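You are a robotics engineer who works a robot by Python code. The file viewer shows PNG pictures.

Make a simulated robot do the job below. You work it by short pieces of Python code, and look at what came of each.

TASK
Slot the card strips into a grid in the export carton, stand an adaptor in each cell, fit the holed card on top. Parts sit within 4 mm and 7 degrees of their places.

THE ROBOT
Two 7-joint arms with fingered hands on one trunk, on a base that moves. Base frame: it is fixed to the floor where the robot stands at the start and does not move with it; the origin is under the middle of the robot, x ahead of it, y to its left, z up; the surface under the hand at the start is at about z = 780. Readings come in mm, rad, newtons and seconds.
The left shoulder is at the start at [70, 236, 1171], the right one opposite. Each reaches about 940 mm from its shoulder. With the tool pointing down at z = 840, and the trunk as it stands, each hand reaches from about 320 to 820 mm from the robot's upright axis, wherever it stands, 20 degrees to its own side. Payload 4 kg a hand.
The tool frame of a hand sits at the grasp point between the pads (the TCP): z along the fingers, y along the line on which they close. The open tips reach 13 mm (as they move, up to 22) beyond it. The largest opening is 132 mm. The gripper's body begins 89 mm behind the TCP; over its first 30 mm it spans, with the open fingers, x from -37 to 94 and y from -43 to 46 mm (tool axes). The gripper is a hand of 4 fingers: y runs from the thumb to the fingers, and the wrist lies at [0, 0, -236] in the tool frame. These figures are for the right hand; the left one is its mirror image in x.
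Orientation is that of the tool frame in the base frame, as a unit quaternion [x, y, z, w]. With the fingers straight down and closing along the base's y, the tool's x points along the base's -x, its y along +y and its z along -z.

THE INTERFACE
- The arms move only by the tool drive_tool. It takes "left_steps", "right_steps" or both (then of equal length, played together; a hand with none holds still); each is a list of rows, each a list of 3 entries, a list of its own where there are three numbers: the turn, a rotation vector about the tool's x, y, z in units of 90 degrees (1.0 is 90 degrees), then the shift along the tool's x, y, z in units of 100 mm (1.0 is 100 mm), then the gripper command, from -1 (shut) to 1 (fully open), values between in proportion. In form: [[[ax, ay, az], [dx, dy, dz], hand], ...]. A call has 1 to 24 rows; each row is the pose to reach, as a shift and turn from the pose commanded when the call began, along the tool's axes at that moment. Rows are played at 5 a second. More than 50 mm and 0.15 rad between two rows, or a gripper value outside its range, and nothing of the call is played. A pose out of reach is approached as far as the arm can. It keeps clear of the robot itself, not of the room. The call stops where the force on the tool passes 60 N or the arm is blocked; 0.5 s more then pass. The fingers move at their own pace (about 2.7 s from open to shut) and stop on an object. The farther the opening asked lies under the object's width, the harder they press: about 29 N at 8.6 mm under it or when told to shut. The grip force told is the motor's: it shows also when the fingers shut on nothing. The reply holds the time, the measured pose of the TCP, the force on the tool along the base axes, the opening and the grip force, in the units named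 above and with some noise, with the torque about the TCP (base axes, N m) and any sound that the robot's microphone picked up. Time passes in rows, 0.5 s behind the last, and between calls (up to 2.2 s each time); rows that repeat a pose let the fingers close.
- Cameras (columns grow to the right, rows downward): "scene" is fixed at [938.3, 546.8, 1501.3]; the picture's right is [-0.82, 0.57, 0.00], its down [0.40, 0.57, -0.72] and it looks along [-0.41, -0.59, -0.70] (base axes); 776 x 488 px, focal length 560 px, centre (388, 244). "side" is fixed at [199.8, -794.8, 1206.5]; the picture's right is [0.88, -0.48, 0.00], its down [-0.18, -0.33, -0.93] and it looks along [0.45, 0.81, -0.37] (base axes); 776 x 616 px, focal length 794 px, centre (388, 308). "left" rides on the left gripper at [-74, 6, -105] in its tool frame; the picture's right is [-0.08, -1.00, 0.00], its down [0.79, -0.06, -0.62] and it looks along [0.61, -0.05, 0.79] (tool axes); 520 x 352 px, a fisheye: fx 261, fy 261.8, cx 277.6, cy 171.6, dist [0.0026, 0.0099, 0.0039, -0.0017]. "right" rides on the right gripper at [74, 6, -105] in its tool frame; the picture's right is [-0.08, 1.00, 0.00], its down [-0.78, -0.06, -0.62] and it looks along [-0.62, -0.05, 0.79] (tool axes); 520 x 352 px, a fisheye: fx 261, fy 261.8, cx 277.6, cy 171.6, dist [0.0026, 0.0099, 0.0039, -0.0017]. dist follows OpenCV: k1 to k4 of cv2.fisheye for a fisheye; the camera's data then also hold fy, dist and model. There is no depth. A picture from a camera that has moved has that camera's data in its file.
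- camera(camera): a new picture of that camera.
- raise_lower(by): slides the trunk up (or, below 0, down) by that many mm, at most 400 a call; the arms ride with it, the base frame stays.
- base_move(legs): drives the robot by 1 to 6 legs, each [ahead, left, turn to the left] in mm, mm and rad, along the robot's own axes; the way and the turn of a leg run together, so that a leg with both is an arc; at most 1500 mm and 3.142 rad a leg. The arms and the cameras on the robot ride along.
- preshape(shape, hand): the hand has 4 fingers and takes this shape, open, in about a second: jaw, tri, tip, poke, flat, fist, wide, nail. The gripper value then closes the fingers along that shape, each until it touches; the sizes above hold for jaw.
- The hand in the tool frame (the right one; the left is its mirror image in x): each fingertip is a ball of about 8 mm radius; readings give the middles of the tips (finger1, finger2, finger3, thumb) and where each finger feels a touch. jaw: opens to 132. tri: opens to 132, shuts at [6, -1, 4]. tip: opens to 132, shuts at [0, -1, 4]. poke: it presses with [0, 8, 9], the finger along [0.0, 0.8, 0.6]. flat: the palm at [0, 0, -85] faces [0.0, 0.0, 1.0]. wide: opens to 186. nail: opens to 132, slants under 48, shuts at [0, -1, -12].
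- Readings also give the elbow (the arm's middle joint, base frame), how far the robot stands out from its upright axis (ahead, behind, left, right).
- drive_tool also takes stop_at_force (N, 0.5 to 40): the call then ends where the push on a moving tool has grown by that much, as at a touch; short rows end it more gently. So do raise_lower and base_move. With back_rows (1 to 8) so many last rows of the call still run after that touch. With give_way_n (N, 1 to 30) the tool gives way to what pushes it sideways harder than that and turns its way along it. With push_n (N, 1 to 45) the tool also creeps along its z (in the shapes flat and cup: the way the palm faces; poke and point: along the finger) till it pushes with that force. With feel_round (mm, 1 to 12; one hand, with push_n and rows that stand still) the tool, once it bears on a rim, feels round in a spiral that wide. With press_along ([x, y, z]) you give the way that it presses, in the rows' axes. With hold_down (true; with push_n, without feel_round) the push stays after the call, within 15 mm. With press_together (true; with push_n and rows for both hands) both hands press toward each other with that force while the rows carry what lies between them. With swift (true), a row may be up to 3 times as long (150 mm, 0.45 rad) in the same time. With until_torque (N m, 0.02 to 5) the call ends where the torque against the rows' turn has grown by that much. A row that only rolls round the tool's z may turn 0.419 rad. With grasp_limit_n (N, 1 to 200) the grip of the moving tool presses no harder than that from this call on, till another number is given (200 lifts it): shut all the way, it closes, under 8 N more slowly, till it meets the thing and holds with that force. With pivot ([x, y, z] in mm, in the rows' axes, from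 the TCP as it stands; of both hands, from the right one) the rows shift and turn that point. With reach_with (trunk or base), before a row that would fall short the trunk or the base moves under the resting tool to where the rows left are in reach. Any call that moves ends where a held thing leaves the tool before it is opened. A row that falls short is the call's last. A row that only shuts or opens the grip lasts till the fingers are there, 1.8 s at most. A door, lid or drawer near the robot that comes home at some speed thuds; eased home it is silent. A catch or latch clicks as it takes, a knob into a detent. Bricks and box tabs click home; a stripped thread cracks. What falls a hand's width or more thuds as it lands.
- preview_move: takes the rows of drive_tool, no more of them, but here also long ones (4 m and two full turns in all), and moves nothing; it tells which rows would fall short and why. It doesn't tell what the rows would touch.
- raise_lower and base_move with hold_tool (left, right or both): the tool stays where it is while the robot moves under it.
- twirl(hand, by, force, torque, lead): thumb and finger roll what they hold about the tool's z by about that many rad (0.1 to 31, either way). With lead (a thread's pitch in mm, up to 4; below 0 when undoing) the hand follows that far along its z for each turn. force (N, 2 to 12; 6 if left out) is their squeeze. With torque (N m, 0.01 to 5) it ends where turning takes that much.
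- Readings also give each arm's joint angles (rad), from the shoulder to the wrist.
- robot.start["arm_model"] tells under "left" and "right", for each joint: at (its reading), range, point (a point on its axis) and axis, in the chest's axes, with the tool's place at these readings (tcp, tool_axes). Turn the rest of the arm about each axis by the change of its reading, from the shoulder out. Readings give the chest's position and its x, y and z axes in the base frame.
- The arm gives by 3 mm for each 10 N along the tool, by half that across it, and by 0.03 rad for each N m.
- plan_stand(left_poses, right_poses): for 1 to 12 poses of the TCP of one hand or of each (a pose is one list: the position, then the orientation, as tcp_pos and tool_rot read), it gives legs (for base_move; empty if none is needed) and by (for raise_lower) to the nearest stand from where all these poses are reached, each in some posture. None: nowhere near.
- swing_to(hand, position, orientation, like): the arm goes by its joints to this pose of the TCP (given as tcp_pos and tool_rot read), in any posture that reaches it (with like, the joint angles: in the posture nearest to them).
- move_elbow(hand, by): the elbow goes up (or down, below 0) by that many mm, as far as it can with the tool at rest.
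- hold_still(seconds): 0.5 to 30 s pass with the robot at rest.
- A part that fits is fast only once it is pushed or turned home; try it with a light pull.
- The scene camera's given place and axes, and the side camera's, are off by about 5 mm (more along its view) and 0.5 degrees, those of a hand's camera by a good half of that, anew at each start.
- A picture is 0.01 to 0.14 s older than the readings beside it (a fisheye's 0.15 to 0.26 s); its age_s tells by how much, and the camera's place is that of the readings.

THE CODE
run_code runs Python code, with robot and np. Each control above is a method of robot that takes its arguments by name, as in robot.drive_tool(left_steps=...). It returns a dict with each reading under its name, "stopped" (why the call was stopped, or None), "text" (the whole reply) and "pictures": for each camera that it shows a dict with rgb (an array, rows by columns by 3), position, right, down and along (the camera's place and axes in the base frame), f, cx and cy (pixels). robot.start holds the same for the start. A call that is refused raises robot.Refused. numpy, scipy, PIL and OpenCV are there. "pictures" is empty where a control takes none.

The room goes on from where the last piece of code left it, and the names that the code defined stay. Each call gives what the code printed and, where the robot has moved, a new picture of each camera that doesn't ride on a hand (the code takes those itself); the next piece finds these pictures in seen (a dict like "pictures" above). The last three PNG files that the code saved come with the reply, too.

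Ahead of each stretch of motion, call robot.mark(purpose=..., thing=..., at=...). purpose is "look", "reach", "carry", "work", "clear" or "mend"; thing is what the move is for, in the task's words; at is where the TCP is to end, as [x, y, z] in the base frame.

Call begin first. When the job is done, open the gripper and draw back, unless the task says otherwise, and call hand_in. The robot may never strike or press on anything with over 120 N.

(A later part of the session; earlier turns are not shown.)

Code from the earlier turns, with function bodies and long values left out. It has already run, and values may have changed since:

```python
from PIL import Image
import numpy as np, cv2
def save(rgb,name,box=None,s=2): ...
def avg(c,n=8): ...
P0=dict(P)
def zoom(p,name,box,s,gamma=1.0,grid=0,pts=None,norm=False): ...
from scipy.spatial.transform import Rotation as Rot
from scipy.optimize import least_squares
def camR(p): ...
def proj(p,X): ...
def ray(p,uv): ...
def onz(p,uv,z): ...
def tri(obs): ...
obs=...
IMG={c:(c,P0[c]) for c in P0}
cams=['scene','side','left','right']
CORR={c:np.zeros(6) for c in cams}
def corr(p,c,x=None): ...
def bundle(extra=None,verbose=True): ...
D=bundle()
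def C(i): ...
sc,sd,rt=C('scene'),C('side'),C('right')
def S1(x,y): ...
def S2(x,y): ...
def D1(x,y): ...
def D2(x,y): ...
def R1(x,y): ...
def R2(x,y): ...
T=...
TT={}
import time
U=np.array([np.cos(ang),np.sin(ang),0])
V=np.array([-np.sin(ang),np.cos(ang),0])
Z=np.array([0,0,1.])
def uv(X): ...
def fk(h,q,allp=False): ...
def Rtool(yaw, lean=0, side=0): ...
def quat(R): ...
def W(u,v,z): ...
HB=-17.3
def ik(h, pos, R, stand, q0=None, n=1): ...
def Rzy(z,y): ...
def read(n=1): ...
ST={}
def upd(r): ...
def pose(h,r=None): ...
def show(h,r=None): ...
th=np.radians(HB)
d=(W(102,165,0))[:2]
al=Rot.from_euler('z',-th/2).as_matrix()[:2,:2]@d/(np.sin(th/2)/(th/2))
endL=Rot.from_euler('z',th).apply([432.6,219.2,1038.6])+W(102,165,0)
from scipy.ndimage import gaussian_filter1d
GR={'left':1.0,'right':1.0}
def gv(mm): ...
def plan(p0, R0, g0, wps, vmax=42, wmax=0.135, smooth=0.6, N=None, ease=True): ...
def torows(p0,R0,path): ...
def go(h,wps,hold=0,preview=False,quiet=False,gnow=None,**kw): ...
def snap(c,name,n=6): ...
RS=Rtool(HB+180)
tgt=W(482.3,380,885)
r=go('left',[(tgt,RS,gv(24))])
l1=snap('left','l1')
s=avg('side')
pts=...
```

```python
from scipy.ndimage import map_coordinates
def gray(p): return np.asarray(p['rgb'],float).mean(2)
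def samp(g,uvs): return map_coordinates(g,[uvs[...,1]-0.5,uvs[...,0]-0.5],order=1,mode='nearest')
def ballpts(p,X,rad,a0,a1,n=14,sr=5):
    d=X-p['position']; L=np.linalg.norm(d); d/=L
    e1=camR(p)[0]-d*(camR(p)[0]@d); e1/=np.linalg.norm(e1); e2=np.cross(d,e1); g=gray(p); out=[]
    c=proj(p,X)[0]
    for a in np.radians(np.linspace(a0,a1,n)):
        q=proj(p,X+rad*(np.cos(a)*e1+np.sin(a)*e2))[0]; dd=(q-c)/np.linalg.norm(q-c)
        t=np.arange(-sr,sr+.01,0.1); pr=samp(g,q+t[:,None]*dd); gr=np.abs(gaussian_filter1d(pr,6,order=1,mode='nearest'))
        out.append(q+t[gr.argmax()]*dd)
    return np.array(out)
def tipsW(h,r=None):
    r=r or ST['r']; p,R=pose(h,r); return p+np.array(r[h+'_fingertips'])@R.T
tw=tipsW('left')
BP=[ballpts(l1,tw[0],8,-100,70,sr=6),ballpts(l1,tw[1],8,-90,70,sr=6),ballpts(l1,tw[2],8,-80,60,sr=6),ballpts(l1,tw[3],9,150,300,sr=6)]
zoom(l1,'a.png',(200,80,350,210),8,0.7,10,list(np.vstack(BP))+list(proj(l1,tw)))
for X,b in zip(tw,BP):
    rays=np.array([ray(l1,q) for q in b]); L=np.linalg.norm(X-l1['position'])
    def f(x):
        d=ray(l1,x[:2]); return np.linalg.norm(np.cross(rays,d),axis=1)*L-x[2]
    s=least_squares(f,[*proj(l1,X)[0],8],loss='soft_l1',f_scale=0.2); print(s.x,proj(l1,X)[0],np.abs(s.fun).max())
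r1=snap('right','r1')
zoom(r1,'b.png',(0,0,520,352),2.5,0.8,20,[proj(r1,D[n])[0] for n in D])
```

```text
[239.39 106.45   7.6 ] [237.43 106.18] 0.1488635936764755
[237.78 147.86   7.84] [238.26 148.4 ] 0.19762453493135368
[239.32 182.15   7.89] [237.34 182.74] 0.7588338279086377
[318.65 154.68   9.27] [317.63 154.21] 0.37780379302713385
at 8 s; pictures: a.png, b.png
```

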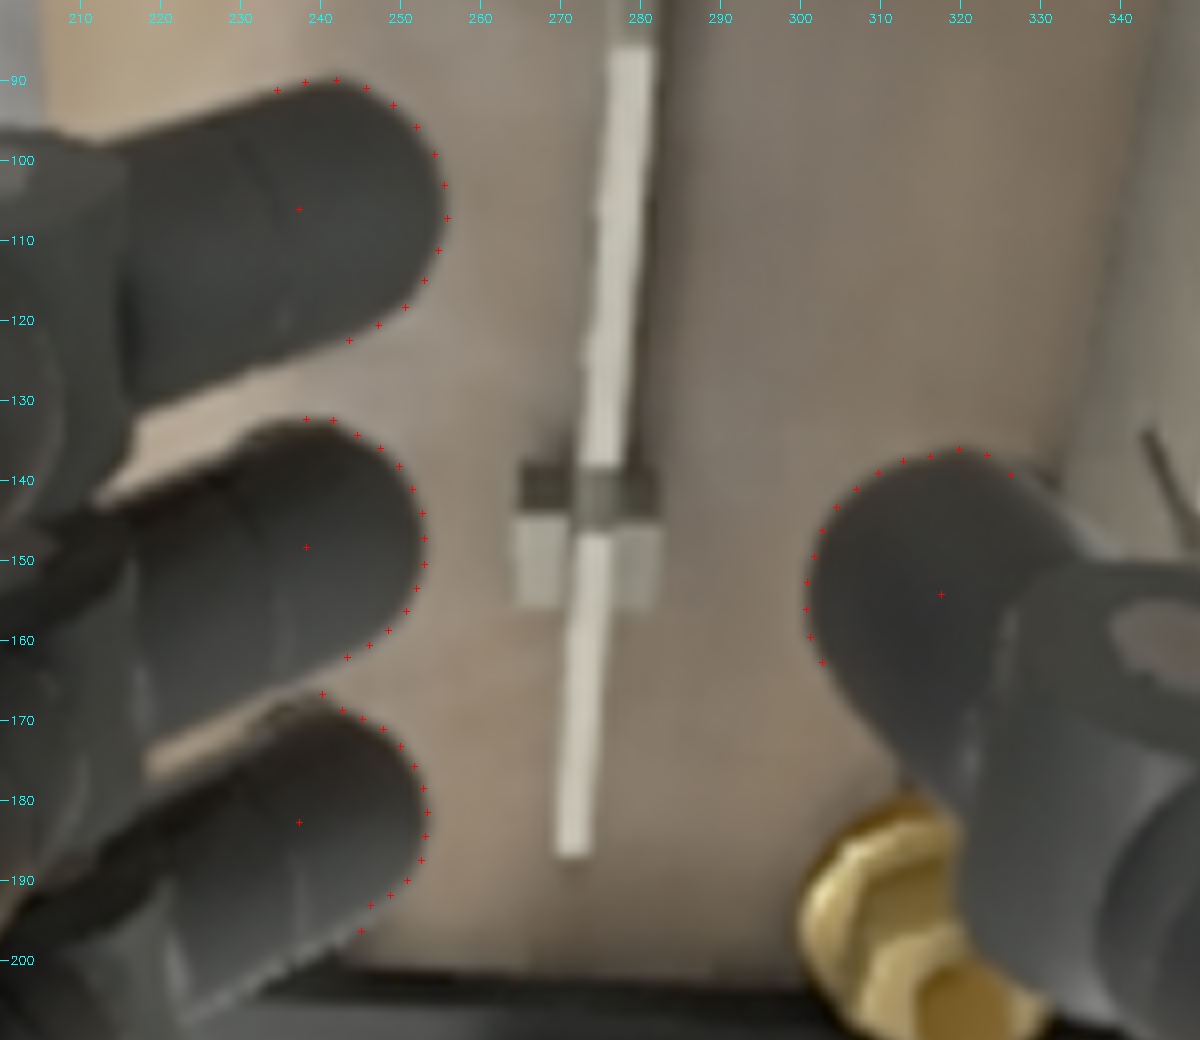

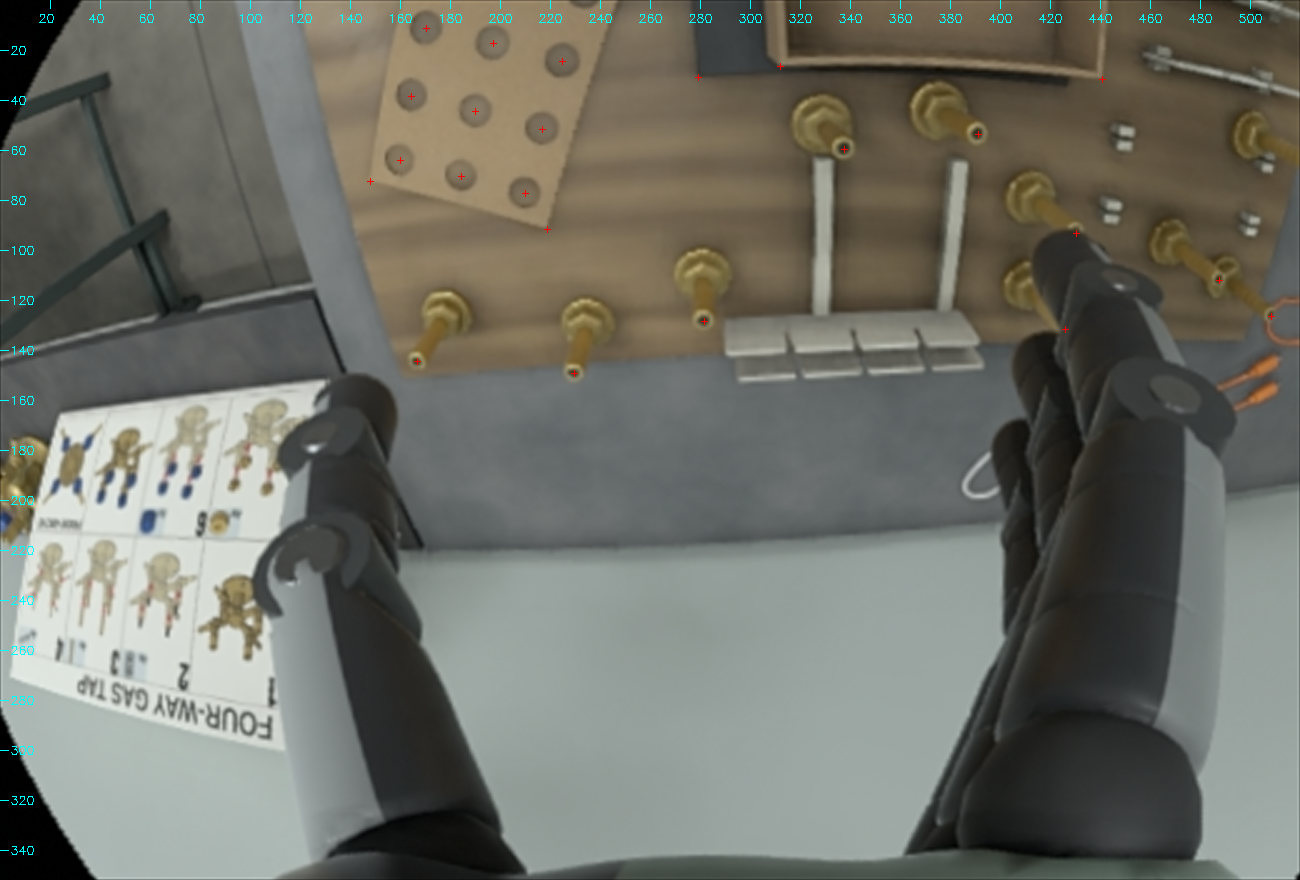

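```python
def darkc(p,q,rad):
    g=gray(p); q=np.array(q,float)
    for it in range(6):
        xs,ys=np.meshgrid(np.arange(-rad,rad+.01,0.2),np.arange(-rad,rad+.01,0.2)); m=np.hypot(xs,ys)<=rad
        pts=q+np.stack([xs[m],ys[m]],1); v=samp(g,pts); w=np.clip((np.percentile(v,85)+v.min())/2-v,0,None)
        q=(pts*w[:,None]).sum(0)/w.sum()
    return q
def fitball(p,X,rad,a0,a1):
    b=ballpts(p,X,rad,a0,a1); rays=np.array([ray(p,q) for q in b]); L=np.linalg.norm(X-p['position'])
    f=lambda x: np.linalg.norm(np.cross(rays,ray(p,x)),axis=1)*L-rad
    s=least_squares(f,proj(p,X)[0],loss='soft_l1',f_scale=0.2); return s.x,np.abs(s.fun).max(),b
FIX=[]  # (image, world point, pixel, sigma)
for X,rad,a in zip(tw,[7.9,7.9,7.9,9.3],[(-100,70),(-90,70),(-80,50),(150,300)]):
    q,e,b=fitball(l1,X,rad,*a); FIX.append(('l1',X,q,0.9))
twr=tipsW('right'); bb=[]
for X,rad,a in zip(twr,[7.9,7.9,7.9,9.3],[(150,270),(150,270),(150,270),(-90,20)]):
    q,e,b=fitball(r1,X,rad,*a); print(q,proj(r1,X)[0],e); bb+=list(b); FIX.append(('r1',X,q,0.9))
for n in ['A1','A2','A3','A4','A5','A8']:
    obs[n]['r1']=tuple(darkc(r1,proj(r1,D[n])[0],2.6))
for n in ['h00','h01','h02','h10','h11','h12','h20','h21','h22']:
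    obs[n]['r1']=tuple(darkc(r1,proj(r1,D[n])[0],9))
La=lambda x,y:(250+x/6.5,y/6.5); Lb=lambda x,y:(370+x/7,20+y/7); Lc=lambda x,y:(235+x/4.6,190+y/4.6)
obs['A10']['l1']=Lb(980,485); obs['A11']['l1']=Lc(418,254); obs['A6']['l1']=Lc(1018,320); obs['A7']['l1']=Lc(1200,277); obs['k3']['l1']=Lc(76,327)
nm={id(sc):'scene',id(sd):'side',id(rt):'right'}
for k in T:
    if 'bot' in k or 'rail' in k: continue
    obs[k]={nm[id(p)]:q for p,q in T[k]}
obs['S1 +y']['l1']=La(226,91); obs['S1 s2']['l1']=La(192,526); obs['S1 -y']['l1']=La(141,1216)
obs['S2 +y']['l1']=La(831,178); obs['S2 s2']['l1']=La(749,584)
obs['S3 +y']['l1']=Lb(571,190); obs['S3 s2']['l1']=Lb(452,575); obs['S3 s1']['l1']=Lb(316,938)
obs['clip a']['l1']=Lb(428,1126); obs['clip b']['l1']=Lb(680,1140)
def extra_fix_factory(): pass
def bundle(verbose=True,only=None):
    names=[n for n in obs if len(obs[n])>=2]
    X0=np.array([tri([(corr(IMG[i][1],IMG[i][0]),q) for i,q in obs[n].items()])[0] for n in names])
    ims=[i for i in IMG if any(i in obs[n] for n in names) or any(f[0]==i for f in FIX)]; hand=[i for i in ims if IMG[i][0] in('left','right')]
    byim={i:([k for k,n in enumerate(names) if i in obs[n]],np.array([obs[n][i] for n in names if i in obs[n]])) for i in ims}
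    sig={i:np.array([0.35 if (n[0] in 'Ah') else 0.5 for n in names if i in obs[n]])[:,None] for i in ims}
    groups=[[k for k,n in enumerate(names) if n[0]=='A' and n[1:].isdigit()],[k for k,n in enumerate(names) if n[0] in 'hc' and n[1:].isdigit()],[k for k,n in enumerate(names) if n[0]=='k' and n[1:].isdigit()],[k for k,n in enumerate(names) if n[0] in 'SL']]
    def f(x):
        r=[];Cc=x[:24].reshape(4,6);H=x[24:24+6*len(hand)].reshape(-1,6);X=x[24+6*len(hand):].reshape(-1,3)
        for k,c in enumerate(cams):
            s=1 if k<2 else 0.55
            r+=[Cc[k,:3]/(np.array([3.5,3.5,7])*s),Cc[k,3:]/(0.006*s)]
        for h in H: r+=[h[:3]/0.3,h[3:]/0.001]
        for i in ims:
            c,p=IMG[i]; idx,q=byim[i]
            xx=Cc[cams.index(c)]+(H[hand.index(i)] if i in hand else 0)
            if idx: r.append(((proj(corr(p,c,xx),X[idx])-q)/sig[i]).ravel())
            fx=[f_ for f_ in FIX if f_[0]==i]
            if fx: r.append(((proj(corr(p,c,Cc[cams.index(c)]),[f_[1] for f_ in fx])-np.array([f_[2] for f_ in fx]))/np.array([f_[3] for f_ in fx])[:,None]).ravel())
        for g,s in zip(groups,[.1,.1,.15,.25]):
            if g: r.append((X[g,2]-X[g,2].mean())/s)
        hh=[k for k,n in enumerate(names) if n in('h00','h03','h20','h23')]
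        r.append([(np.linalg.norm(X[hh[0]]-X[hh[3]])+np.linalg.norm(X[hh[1]]-X[hh[2]])-2*np.hypot(135,90))/1.0])
        return np.concatenate(r)
    x0=np.concatenate([np.concatenate([CORR[c] for c in cams]),np.zeros(6*len(hand)),X0.ravel()])
    s=least_squares(f,x0,loss='soft_l1',f_scale=2,x_scale='jac',max_nfev=25)
    for k,c in enumerate(cams): CORR[c]=s.x[6*k:6*k+6]
    Dn=dict(zip(names,s.x[24+6*len(hand):].reshape(-1,3)))
    print('cost',s.cost,len(s.fun))
    for c in cams: print(c,CORR[c][:3],np.degrees(CORR[c][3:]))
    for i,h in zip(hand,s.x[24:24+6*len(hand)].reshape(-1,6)): print('  ',i,h[:3],np.degrees(h[3:]))
    if verbose:
        for n in names:
            if n[0]=='h' or (only and n[0] not in only): continue
            print(n,uv(Dn[n]),{i:np.round(proj(C(i),Dn[n])[0]-q,1).tolist() for i,q in obs[n].items()})
        for f_ in FIX: print(f_[0],proj(C(f_[0]),f_[1])[0]-f_[2],end=';')
    return Dn
t0=time.time(); D=bundle(); print(time.time()-t0)
```

```text
[427.96 107.8 ] [424.86 107.  ] 3.7551462775936724
[419.02 147.4 ] [414.75 147.65] 0.18689357846202093
[409.51 181.11] [407.06 181.46] 0.39293626996259157
[142.95 166.28] [140.34 165.1 ] 0.1619688388206324
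cost 74.97604630306756 503
scene [  5.32   1.95 -13.12] [ 0.27  0.37 -0.14]
side [ 1.77  2.09 -1.66] [-0.08 -0.24 -0.11]
left [ 0.78  1.   -0.53] [ 0.21  0.2  -0.16]
right [-2.41 -0.41  4.61] [-0.03 -0.02 -0.04]
   left [-0.08  0.09  0.09] [ 0.04  0.02 -0.01]
   right [-0.01 -0.1  -0.3 ] [-0.06  0.03  0.08]
   l1 [ 0.23  0.19 -0.05] [ 0.   -0.01 -0.01]
   r1 [ 0.13 -0.04  0.37] [ 0.04 -0.05 -0.06]
A1 [ 766.42 -177.25  859.75] {'scene': [-0.1, 0.2], 'side': [-0.1, -0.0], 'r1': [0.2, 0.2]}
A2 [785.08 -73.87 859.76] {'scene': [-0.2, 0.1], 'side': [-0.3, 0.2], 'right': [-0.2, 0.0], 'r1': [0.2, 0.4]}
A3 [754.75   9.39 859.75] {'scene': [0.2, -0.1], 'side': [-0.0, 0.1], 'right': [0.1, -0.2], 'r1': [0.1, 0.4]}
A4 [654.93  89.74 859.76] {'scene': [0.1, 0.1], 'side': [-0.0, 0.1], 'right': [0.0, -0.3], 'r1': [0.1, 0.4]}
A5 [644.89 164.69 859.75] {'scene': [0.1, 0.1], 'side': [0.0, -0.1], 'right': [-0.0, -0.3], 'r1': [0.1, 0.3]}
A6 [701.23 237.5  859.76] {'scene': [0.1, -0.3], 'side': [-0.0, 0.0], 'right': [-0.2, -0.2], 'l1': [0.1, -0.2]}
A7 [768.62 245.94 859.75] {'scene': [0.0, 0.0], 'side': [0.2, 0.1], 'right': [0.3, -0.3], 'l1': [0.0, 0.2]}
A8 [729.03 371.4  859.76] {'scene': [-0.1, 0.0], 'side': [-0.1, -0.0], 'r1': [0.2, 0.2]}
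A9 [756.02 443.04 859.77] {'scene': [0.0, 0.1], 'side': [0.0, 0.3]}
A10 [634.13 433.16 859.72] {'scene': [0.1, 0.2], 'side': [-0.1, -0.5], 'l1': [0.4, 0.5]}
A11 [531.07 274.38 859.75] {'scene': [0.1, -0.1], 'side': [-0.4, 0.1], 'right': [-0.2, -0.4], 'l1': [0.5, 0.3]}
A12 [455.67 -31.96 859.75] {'scene': [-0.2, 0.1], 'side': [-0.1, -0.0]}
c1 [ 658.88 -210.91  792.64] {'scene': [-0.4, -0.2], 'side': [-0.2, 0.1], 'right': [-0.3, -0.1]}
c2 [ 499.15 -139.26  792.64] {'scene': [-0.1, -0.0], 'side': [-0.0, -0.0]}
c3 [551.98 -20.19 792.63] {'scene': [-0.3, 0.3], 'side': [0.1, -0.4], 'right': [-0.6, -1.0]}
c4 [712.21 -91.74 792.63] {'scene': [-0.1, 0.0], 'side': [-0.0, -0.3], 'right': [-0.6, -0.4]}
k1 [610.1   56.97 856.33] {'scene': [-0.4, -0.2], 'side': [0.1, 0.1], 'right': [0.1, -0.8]}
k2 [471.37  55.2  856.29] {'scene': [-0.1, -0.4], 'side': [-0.0, -0.3], 'left': [-0.2, 0.3]}
k3 [466.74 238.51 856.34] {'scene': [-0.2, -0.3], 'side': [-0.3, 0.4], 'right': [-0.3, -0.8], 'left': [-0.6, -0.2], 'l1': [0.4, 0.4]}
k4 [606.72 242.27 856.33] {'scene': [-0.1, 0.1], 'side': [0.1, -0.1], 'right': [-0.1, -0.9]}
m3 [432.41 255.47 796.81] {'scene': [0.3, 0.6], 'side': [0.8, -0.1], 'right': [-0.1, -0.5], 'left': [0.1, 1.2]}
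m1 [621.28  15.31 797.83] {'scene': [0.2, -0.1], 'side': [-0.1, 0.1], 'right': [-0.3, 0.1]}
m2 [431.86  15.53 797.26] {'scene': [-0.2, 0.3], 'side': [0.1, -0.0], 'left': [-0.2, 0.6]}
L1 top -y [793.06  21.58 835.58] {'scene': [0.1, -0.2], 'side': [0.1, 0.4], 'right': [0.3, -0.2]}
L1 top +y [793.86 195.91 835.49] {'scene': [0.1, -0.1], 'side': [0.0, -0.1], 'right': [-0.1, -0.3]}
L1 s1 [793.94  64.25 835.5 ] {'scene': [-0.1, -0.1], 'side': [0.1, -0.1], 'right': [-0.0, -0.6]}
L1 s2 [793.84 108.68 835.51] {'scene': [0.0, -0.2], 'side': [0.2, -0.1], 'right': [0.2, -0.6]}
L1 s3 [793.79 153.98 835.49] {'scene': [0.1, -0.2], 'side': [0.2, -0.2], 'right': [0.1, -0.5]}
L2 top -y [814.3   28.41 835.57] {'scene': [0.0, -0.1], 'side': [0.2, 0.2], 'right': [0.3, -0.4]}
L2 top +y [812.77 202.95 835.52] {'scene': [0.3, 0.1], 'side': [0.2, -0.2], 'right': [-0.2, -0.5]}
L2 s1 [814.17  70.52 835.52] {'scene': [-0.1, -0.2], 'side': [0.0, 0.1], 'right': [0.2, -0.4]}
L2 s2 [813.76 115.55 835.52] {'scene': [0.0, -0.2], 'side': [0.1, 0.0], 'right': [0.2, -0.4]}
L2 s3 [813.57 160.82 835.49] {'scene': [-0.1, -0.1], 'side': [-0.0, -0.2], 'right': [-0.1, -0.5]}
S1 +y [481.21 444.63 835.58] {'scene': [0.0, 0.1], 'side': [-0.0, 0.0], 'right': [-0.5, -0.7], 'l1': [0.5, 0.2]}
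S2 +y [536.32 444.64 835.62] {'scene': [0.2, 0.0], 'side': [-0.1, 0.3], 'right': [-0.7, -0.8], 'l1': [0.6, 0.2]}
S3 +y [591.46 444.62 835.55] {'scene': [0.2, -0.1], 'side': [-0.1, 0.3], 'right': [-0.3, -0.5], 'l1': [0.6, 0.3]}
S1 -y [481.33 316.72 835.55] {'scene': [-0.2, 0.0], 'side': [0.0, 0.0], 'l1': [0.3, 0.2]}
S2 -y [536.79 316.09 835.47] {'scene': [0.2, -0.3], 'right': [-0.0, -0.2]}
S3 -y [591.82 316.46 835.53] {'scene': [-0.1, 0.0], 'side': [-0.1, 0.0]}
S1 s2 [481.22 403.23 835.52] {'scene': [-0.2, 0.2], 'side': [0.1, -0.2], 'right': [-0.1, -0.7], 'l1': [0.4, 0.3]}
S2 s2 [536.37 403.36 835.55] {'scene': [-0.1, 0.2], 'side': [0.1, 0.0], 'right': [-0.0, -0.5], 'l1': [0.3, 0.3]}
S3 s2 [591.51 403.24 835.47] {'scene': [-0.0, -0.1], 'side': [0.0, -0.1], 'right': [0.2, -0.7], 'l1': [0.5, 0.4]}
S3 s1 [591.59 358.2  835.5 ] {'scene': [0.0, 0.0], 'side': [0.1, -0.2], 'l1': [0.3, 0.3]}
clip a [651.7  305.78 801.84] {'scene': [-0.0, -0.1], 'side': [-0.2, 0.2], 'l1': [0.5, 0.2]}
clip b [706.79 306.11 802.07] {'scene': [-0.1, 0.1], 'side': [-0.1, 0.0], 'l1': [0.2, 0.3]}
clip d [706.63 454.96 801.78] {'scene': [0.1, -0.0], 'side': [0.1, -0.0]}
l1 [-0.4  -0.78];l1 [1.4  0.13];l1 [-1.13  0.32];l1 [-0.37 -0.9 ];r1 [ 0.23 -0.22];r1 [-1.19  0.76];r1 [0.39 0.83];r1 [-0.63 -0.59];4.860089540481567
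at 8 s; pictures: none, as the robot has not moved
```

```python
r=go('left',[(W(481.2,380.7,833.3),RS,gv(12))],vmax=20,hold=1)
p,R=pose('left')
e=W(481.2,380.7,833.3)-p
if np.linalg.norm(e)<1.5:
    r=go('left',[(W(481.2,380.7,833.3),RS,-1)],N=1,hold=3,grasp_limit_n=12)
print(r['text'])
l2=snap('left','l2')
zoom(l2,'a.png',(0,0,520,352),2.5,0.8,20)
s=avg('side'); zoom(s,'b.png',(200,190,340,310),8,0.7,10)
```

```text
left t 9.3 stop None uvz [479.77 379.44 835.3 ] y [-1.0, -0.007, -0.004] z [0.004, 0.005, -1.0] F [-0.1, 0.3, 0.3] open 11.5 gf 0.1
   tips [[-23.2, 13.5, 4.6], [0.7, 13.0, 5.1], [22.9, 12.4, 4.3], [0.4, -12.0, 2.7]] q [2.019, 0.794, -2.206, 2.36, -1.145, 0.005, -0.103]
   err [-1.43 -1.26  2.  ] [ 0.28 -0.2   0.37]
clock: 9.3
left_tcp_pos: [570.9, 219.6, 835.3]
left_tool_rot: [-0.595, 0.803, 0.0, 0.003]
left_wrist_force: [-0.1, 0.3, 0.3]
left_ft_torque: [0.05, 0.02, 0.02]
left_opening: 11.5
left_gripper_force: 0.1
left_shape: jaw
left_fingertips: [[-23.2, 13.5, 4.6], [0.7, 13.0, 5.1], [22.9, 12.4, 4.3], [0.4, -12.0, 2.7]]
left_joint angles: [2.019, 0.794, -2.206, 2.36, -1.145, 0.005, -0.103]
left_elbow: [582.8, 476.5, 1267.3]
right_tcp_pos: [619.0, -178.6, 1097.6]
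right_tool_rot: [0.148, 0.989, -0.001, -0.001]
right_wrist_force: [0.7, -0.6, -0.4]
right_ft_torque: [0.04, -0.01, -0.02]
right_opening: 131.8
right_gripper_force: 0.0
right_shape: jaw
right_fingertips: [[23.7, 74.1, 5.0], [-0.1, 73.6, 5.3], [-23.3, 74.3, 5.0], [0.8, -75.7, 4.2]]
right_joint angles: [2.365, 0.391, -2.047, 1.574, -1.461, 0.717, 1.045]
right_elbow: [346.0, -296.1, 1398.4]
left joints allow a turn about the tool's z of: [2.793, -3.142]
trunk travel left (down, up): [-650.0, 290.0]
robot x, y, heading: [148.6, 120.1, -0.297]
stands out: [594.0, 288.0, 546.0, 422.0]
chest position: [149.8, 121.1, 1171.7]
chest axes: [[0.9565, -0.2917, -0.0034], [0.2917, 0.9565, -0.0005], [0.0034, -0.0005, 1.0]]
at 9 s; pictures: scene, side, a.png, b.png
```

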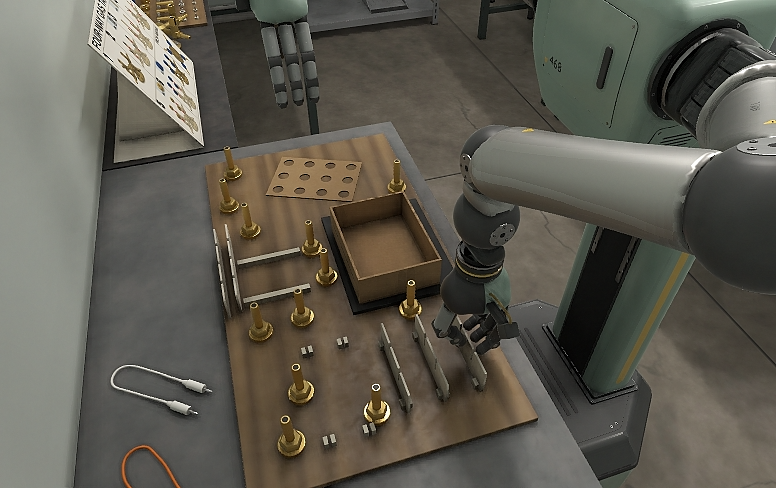

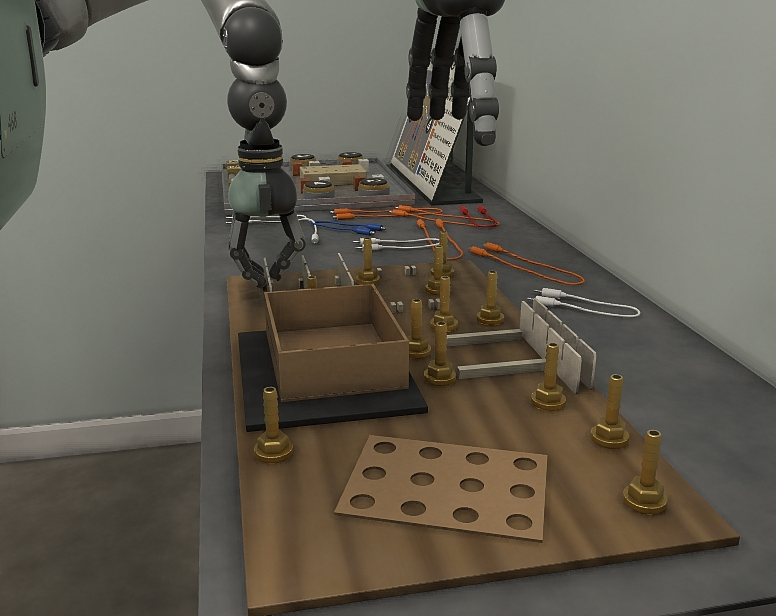

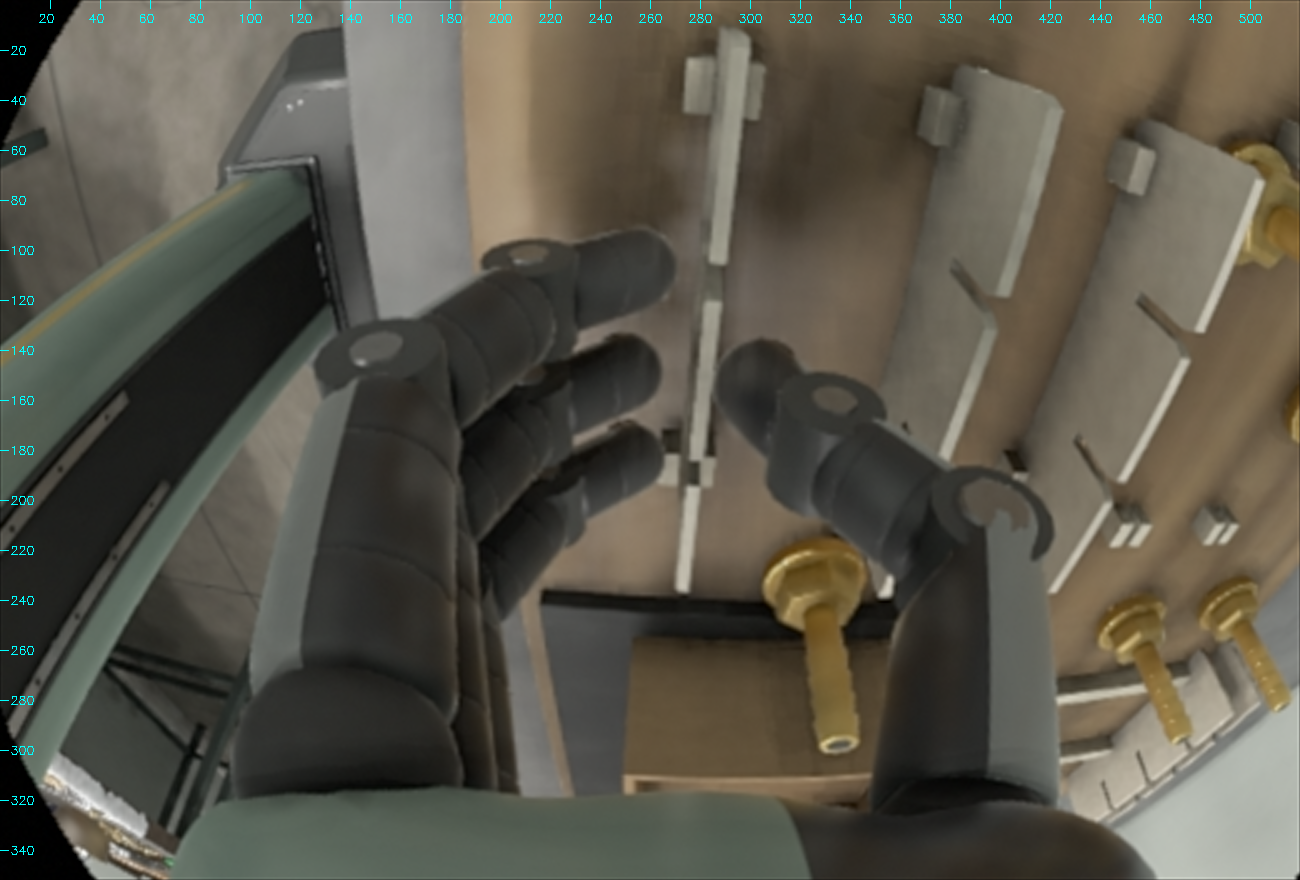

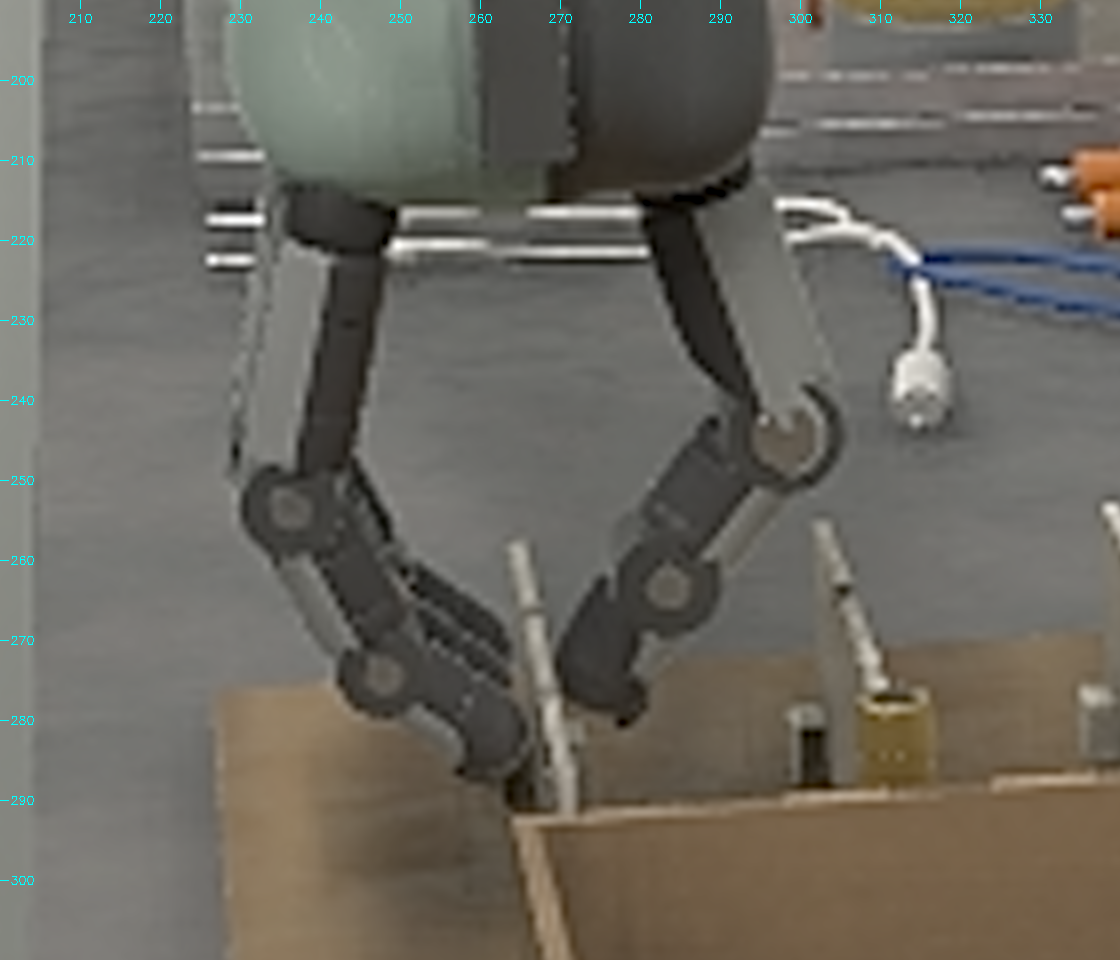

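```python
def campose(h,p):
    # tool pose from a hand picture's nominal camera data
    Rc=camR(p).T; Rt=Rc@HE[h][1].T; return p['position']-Rt@HE[h][0],Rt
HE={}
for h in ('left','right'):
    p,R=pose(h,robot.start); HE[h]=(R.T@(P0[h]['position']-p),R.T@camR(P0[h]).T)
print(HE)
p,R=campose('left',IMG['l2'][1]); print(uv(p),uv(R[:,1]).round(4).tolist(),uv(R[:,2]).round(4).tolist())
r=go('left',[(W(481.2,380.7,833.3),RS,gv(9))],N=1,hold=1)
```

```text
{'left': (array([ -75. ,    6.2, -105.6]), array([[-0.08,  0.78,  0.62],
       [-1.  , -0.06, -0.05],
       [-0.  , -0.62,  0.79]])), 'right': (array([  74.11,    5.99, -105.26]), array([[-0.08, -0.78, -0.62],
       [ 1.  , -0.06, -0.05],
       [-0.  , -0.62,  0.79]]))}
[479.57 380.22 833.78] [-1.0, -0.0072, -0.0025] [0.0025, 0.0045, -1.0]
left t 10.1 stop None uvz [481.13 381.12 833.2 ] y [-1.0, 0.005, 0.001] z [-0.001, -0.004, -1.0] F [1.0, 0.9, -0.9] open 9.9 gf 0.0
   tips [[-23.2, 13.5, 4.6], [0.7, 13.0, 5.1], [22.9, 12.4, 4.3], [-0.4, -13.6, 3.6]] q [2.014, 0.805, -2.21, 2.349, -1.138, 0.007, -0.133]
   err [-0.07  0.42 -0.1 ] [-0.25  0.04 -0.27]
at 10 s; pictures: scene, side
```

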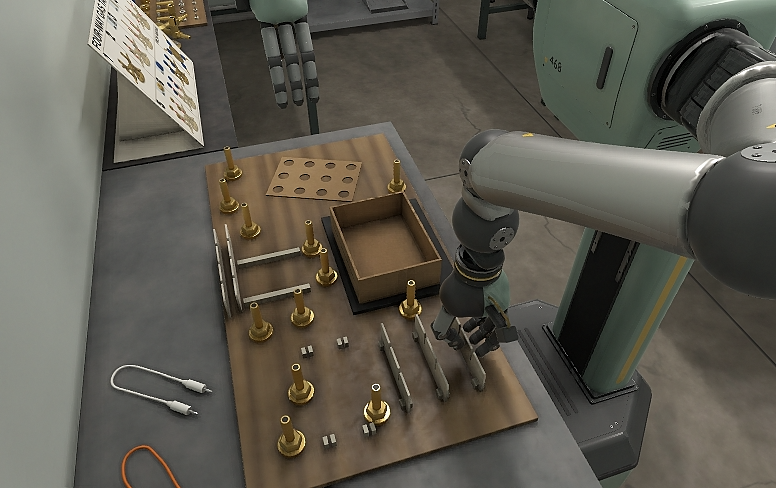

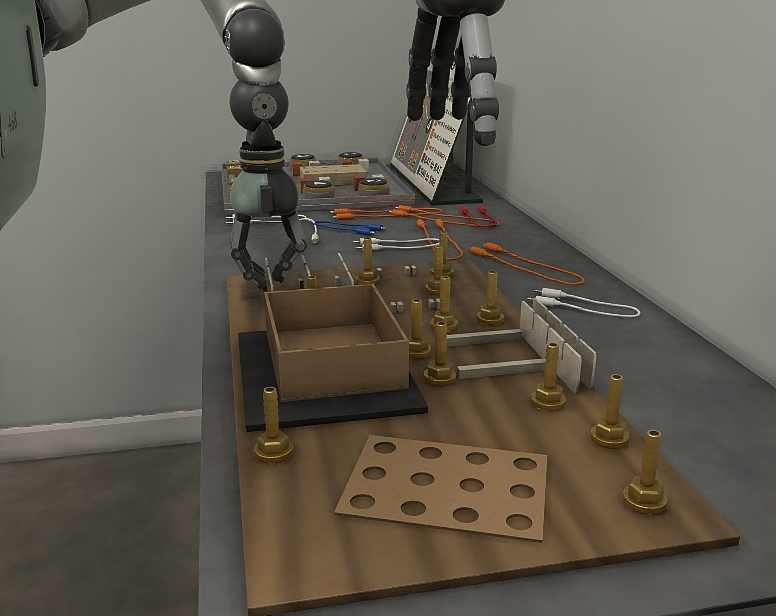

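```python
print(list(r['pictures']))
for i in range(3):
    q=robot.camera(camera='left')['pictures']['left']; p,R=pose('left'); print(q['position'],R.T@(q['position']-p),np.degrees(Rot.from_matrix(R.T@camR(q).T@HE['left'][1].T).as_rotvec()))
def grip(h,g,n=1,**kw):
    r=upd(robot.drive_tool(**{h+'_steps':[[[0,0,0],[0,0,0],g]]*n},**kw)); GR[h]=g; show(h); return r
r=grip('left',-1,2,grasp_limit_n=12)
print(r['text'])
q=robot.camera(camera='left')['pictures']['left']; p,R=pose('left'); print(q['position'],R.T@(q['position']-p))
l3=snap('left','l3')
zoom(l3,'a.png',(200,0,400,260),5,0.8,20)
```

```text
[]
[589.9 293.5 937.4] [ -74.04    5.62 -104.52] [-0.04 -0.02 -0.05]
[589.9 293.5 937.4] [ -74.04    5.62 -104.52] [-0.04 -0.02 -0.05]
[589.9 293.5 937.4] [ -74.04    5.62 -104.52] [-0.04 -0.02 -0.05]
left t 11.3 stop None uvz [481.04 381.09 833.2 ] y [-1.0, 0.005, 0.001] z [-0.001, -0.004, -1.0] F [-1.3, 0.9, 0.5] open 0.8 gf 12.4
   tips [[-23.0, 8.7, 5.3], [0.3, 7.3, 5.1], [23.1, 8.3, 4.9], [-0.8, -8.0, 3.1]] q [2.014, 0.805, -2.21, 2.349, -1.138, 0.007, -0.133]
    left_touch [[-22.5, 2.1, 5.4], [-0.1, 2.7, 4.9], [24.0, 1.6, 4.5], [-0.4, -1.4, 3.5]]
clock: 11.3
left_tcp_pos: [572.6, 220.8, 833.2]
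left_tool_rot: [-0.591, 0.807, -0.001, -0.002]
left_wrist_force: [-1.3, 0.9, 0.5]
left_mean force: [-0.13, 0.02, 0.27]
left_ft_torque: [0.01, 0.05, 0.01]
left_opening: 0.8
left_gripper_force: 12.4
left_shape: jaw
left_fingertips: [[-23.0, 8.7, 5.3], [0.3, 7.3, 5.1], [23.1, 8.3, 4.9], [-0.8, -8.0, 3.1]]
left_touch: [[-22.5, 2.1, 5.4], [-0.1, 2.7, 4.9], [24.0, 1.6, 4.5], [-0.4, -1.4, 3.5]]
left_joint angles: [2.014, 0.805, -2.21, 2.349, -1.138, 0.007, -0.133]
left_elbow: [577.9, 480.7, 1266.1]
right_tcp_pos: [619.1, -178.7, 1097.5]
right_tool_rot: [0.148, 0.989, -0.001, -0.001]
right_wrist_force: [0.0, 0.9, 0.6]
right_mean force: [-0.08, 0.08, -0.05]
right_ft_torque: [-0.01, 0.02, -0.01]
right_opening: 131.8
right_gripper_force: 0.0
right_shape: jaw
right_fingertips: [[23.7, 74.1, 5.0], [-0.1, 73.6, 5.3], [-23.3, 74.3, 5.0], [0.8, -75.7, 4.2]]
right_joint angles: [2.365, 0.391, -2.047, 1.574, -1.461, 0.717, 1.045]
right_elbow: [346.0, -296.1, 1398.4]
left joints allow a turn about the tool's z of: [2.793, -3.142]
trunk travel left (down, up): [-650.0, 290.0]
robot x, y, heading: [148.6, 120.1, -0.297]
stands out: [594.0, 288.0, 549.0, 422.0]
chest position: [149.8, 121.1, 1171.6]
chest axes: [[0.9565, -0.2917, -0.0034], [0.2917, 0.9565, -0.0005], [0.0034, -0.0005, 1.0]]
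[589.8 293.4 937.4] [ -73.95    5.59 -104.52]
at 11 s; pictures: scene, side, a.png
```

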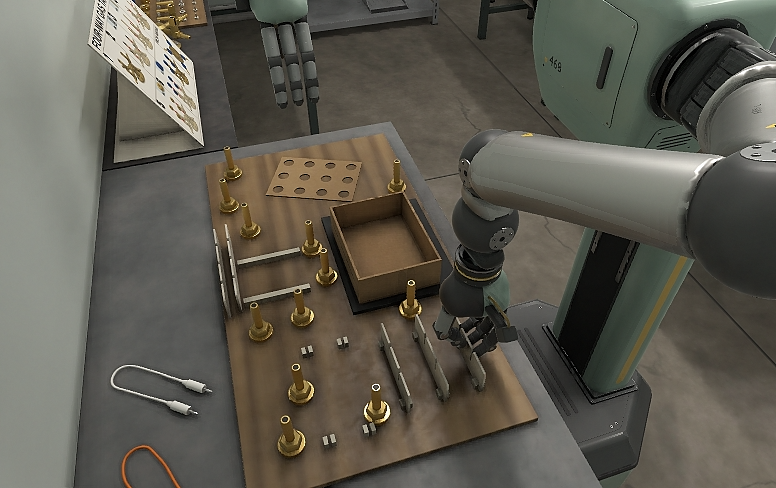

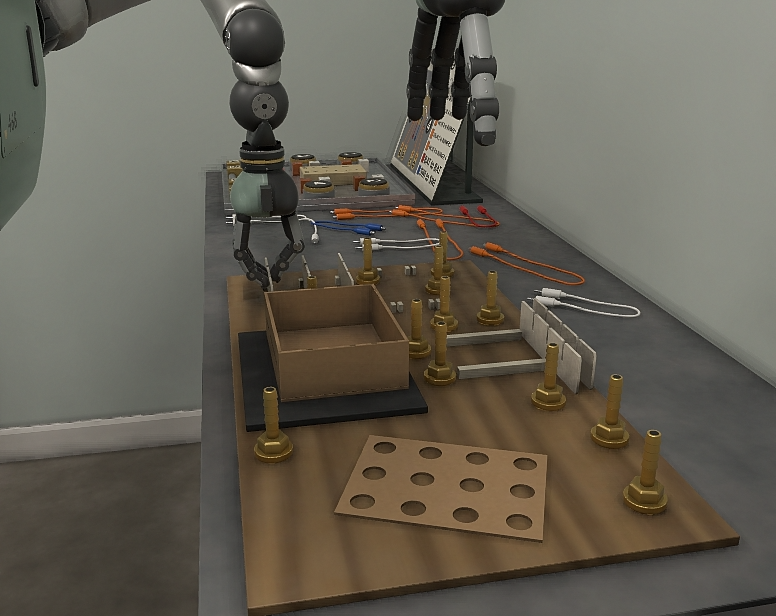

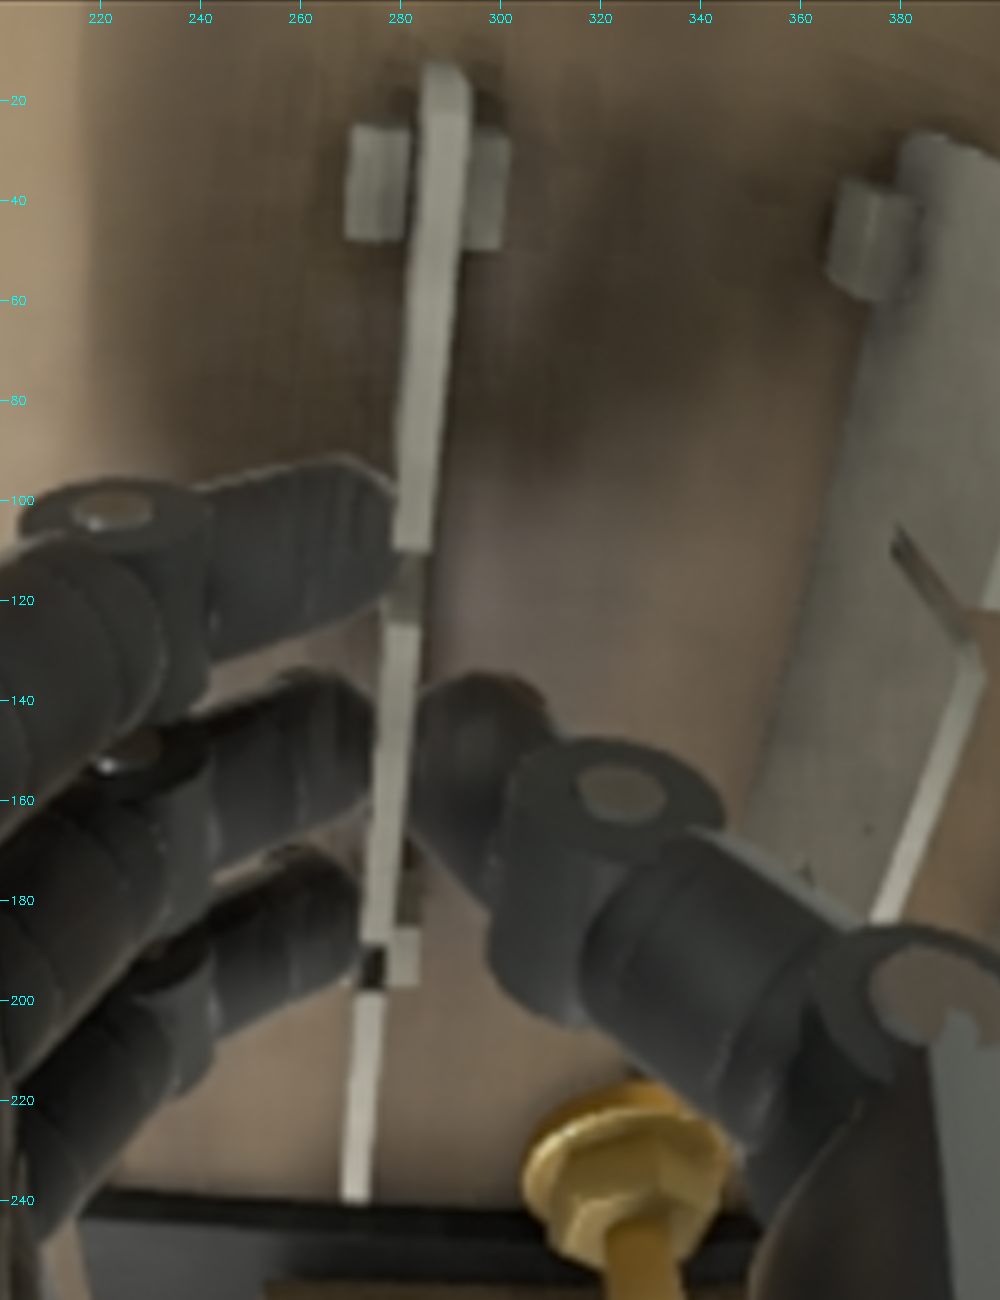

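```python
def rect(p,name,O,ex,ey,xr,yr,s,gamma=0.8,lines=None,norm=True):
    xs=np.arange(xr[0],xr[1],1/s)+.5/s; ys=np.arange(yr[1],yr[0],-1/s)-.5/s
    X=O+xs[None,:,None]*ex+ys[:,None,None]*ey
    q=proj(p,X.reshape(-1,3)).reshape(len(ys),len(xs),2).astype(np.float32)-0.5
    im=np.clip(cv2.remap(np.asarray(p['rgb'],np.float32),q[...,0],q[...,1],cv2.INTER_CUBIC),0,255)
    if norm: im=np.clip(im/np.percentile(im,99.7),0,1)*255
    im=(255*(im/255)**gamma).astype('uint8').copy()
    f=lambda x,y:(int(round((x-xr[0])*s*16-8)),int(round((yr[1]-y)*s*16-8)))
    for x in range(int(np.ceil(xr[0]/10))*10,int(xr[1]),10):
        X_=int((x-xr[0])*s); cv2.line(im,(X_,0),(X_,8),(0,255,255),1); cv2.putText(im,str(x),(X_-12,22),0,0.4,(0,255,255),1)
    for y in range(int(np.ceil(yr[0]/10))*10,int(yr[1]),10):
        Y=int((yr[1]-y)*s); cv2.line(im,(0,Y),(8,Y),(0,255,255),1); cv2.putText(im,str(y),(10,Y+4),0,0.4,(0,255,255),1)
    for L in lines or []:
        for a,b in zip(L[:-1],L[1:]): cv2.line(im,f(*a),f(*b),(255,0,0),1,cv2.LINE_AA,4)
    if name: Image.fromarray(im).save(name)
    return im
a=rect(C('l1'),None,W(590,380.7,790.5),V,Z,(-75,75),(-8,55),8)
b=rect(C('l3'),None,W(590,380.7,790.5),V,Z,(-75,75),(-8,55),8)
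Image.fromarray(np.vstack([a,b])).save('a.png')
for n in ('l1','l2','l3'):
    c=C(n); print(n,[ (darkc(c,proj(c,D[k])[0],4)-proj(c,D[k])[0]).round(1) for k in ['A11']])
ims=[rect(C(n),None,W(0,0,835.5),U,V,(525,600),(390,455),6) for n in ('l1','l2','l3')]
Image.fromarray(np.hstack(ims)).save('b.png')
```

```text
l1 [array([-0.4,  0.1])]
l2 [array([-0.1,  4.9])]
l3 [array([-0.3,  5.7])]
at 11 s; pictures: a.png, b.png
```

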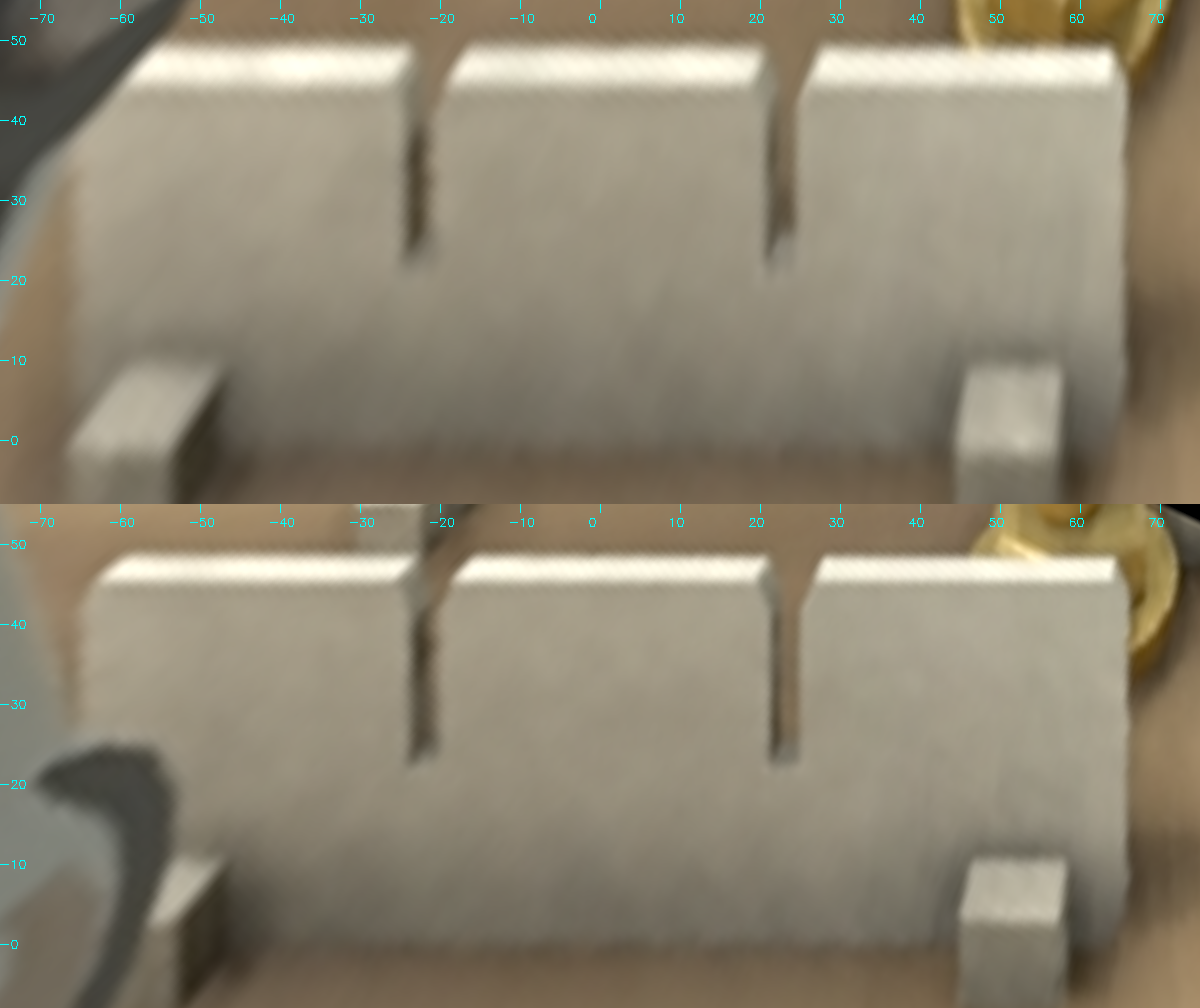

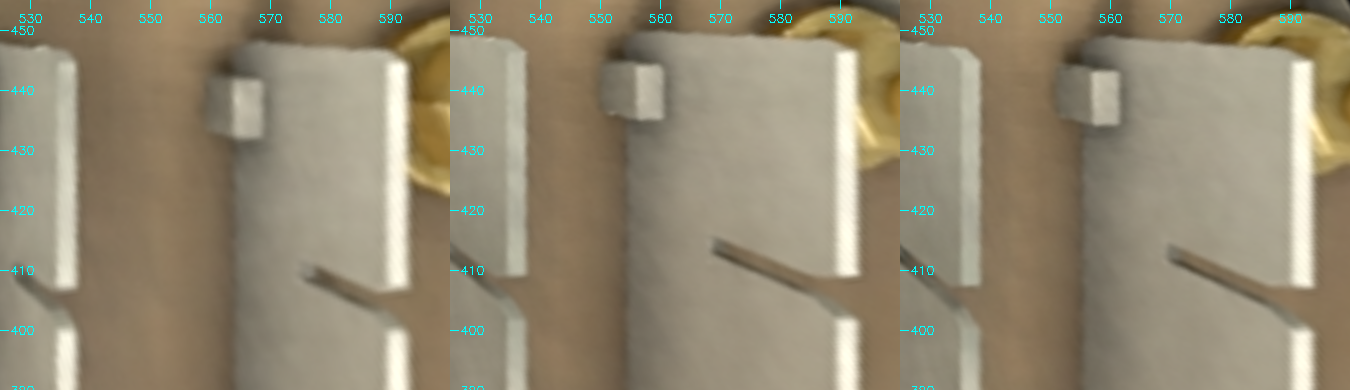

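```python
for n,fn in (('l2','a.png'),('l3','b.png')):
    c=C(n); ims=[]
    for k in ['A11','A6','A7','k3','S2 +y','S2 s2','S3 +y','S3 s2','S3 s1','S3 -y']:
        q=proj(c,D[k])[0]; x0,y0=int(q[0])-12,int(q[1])-12
        im=zoom(c,None,(x0,y0,x0+24,y0+24),10,0.8,0,[q]); cv2.putText(im,f'{k} {x0},{y0}',(2,14),0,0.45,(0,255,255),1); ims.append(im)
    Image.fromarray(np.vstack([np.hstack(ims[:5]),np.hstack(ims[5:])])).save(fn)
for n in ('l1','l2','l3'):
    p=IMG[n][1]; Rt=camR(p).T@HE['left'][1].T
    print(n,uv(p['position']-Rt@np.array([-74,6,-105.])),uv(Rt[:,1]).round(4).tolist(),uv(Rt[:,2]).round(4).tolist(),p['age_s'])
```

```text
l1 [481.86 381.22 884.57] [-1.0, 0.0024, 0.0044] [-0.0044, -0.0026, -1.0] 0.215
l2 [479.36 381.22 834.39] [-1.0, -0.0072, -0.0025] [0.0025, 0.0045, -1.0] 0.211
l3 [481.46 381.08 832.69] [-1.0, 0.0034, 0.0014] [-0.0015, -0.004, -1.0] 0.2
at 11 s; pictures: a.png, b.png
```

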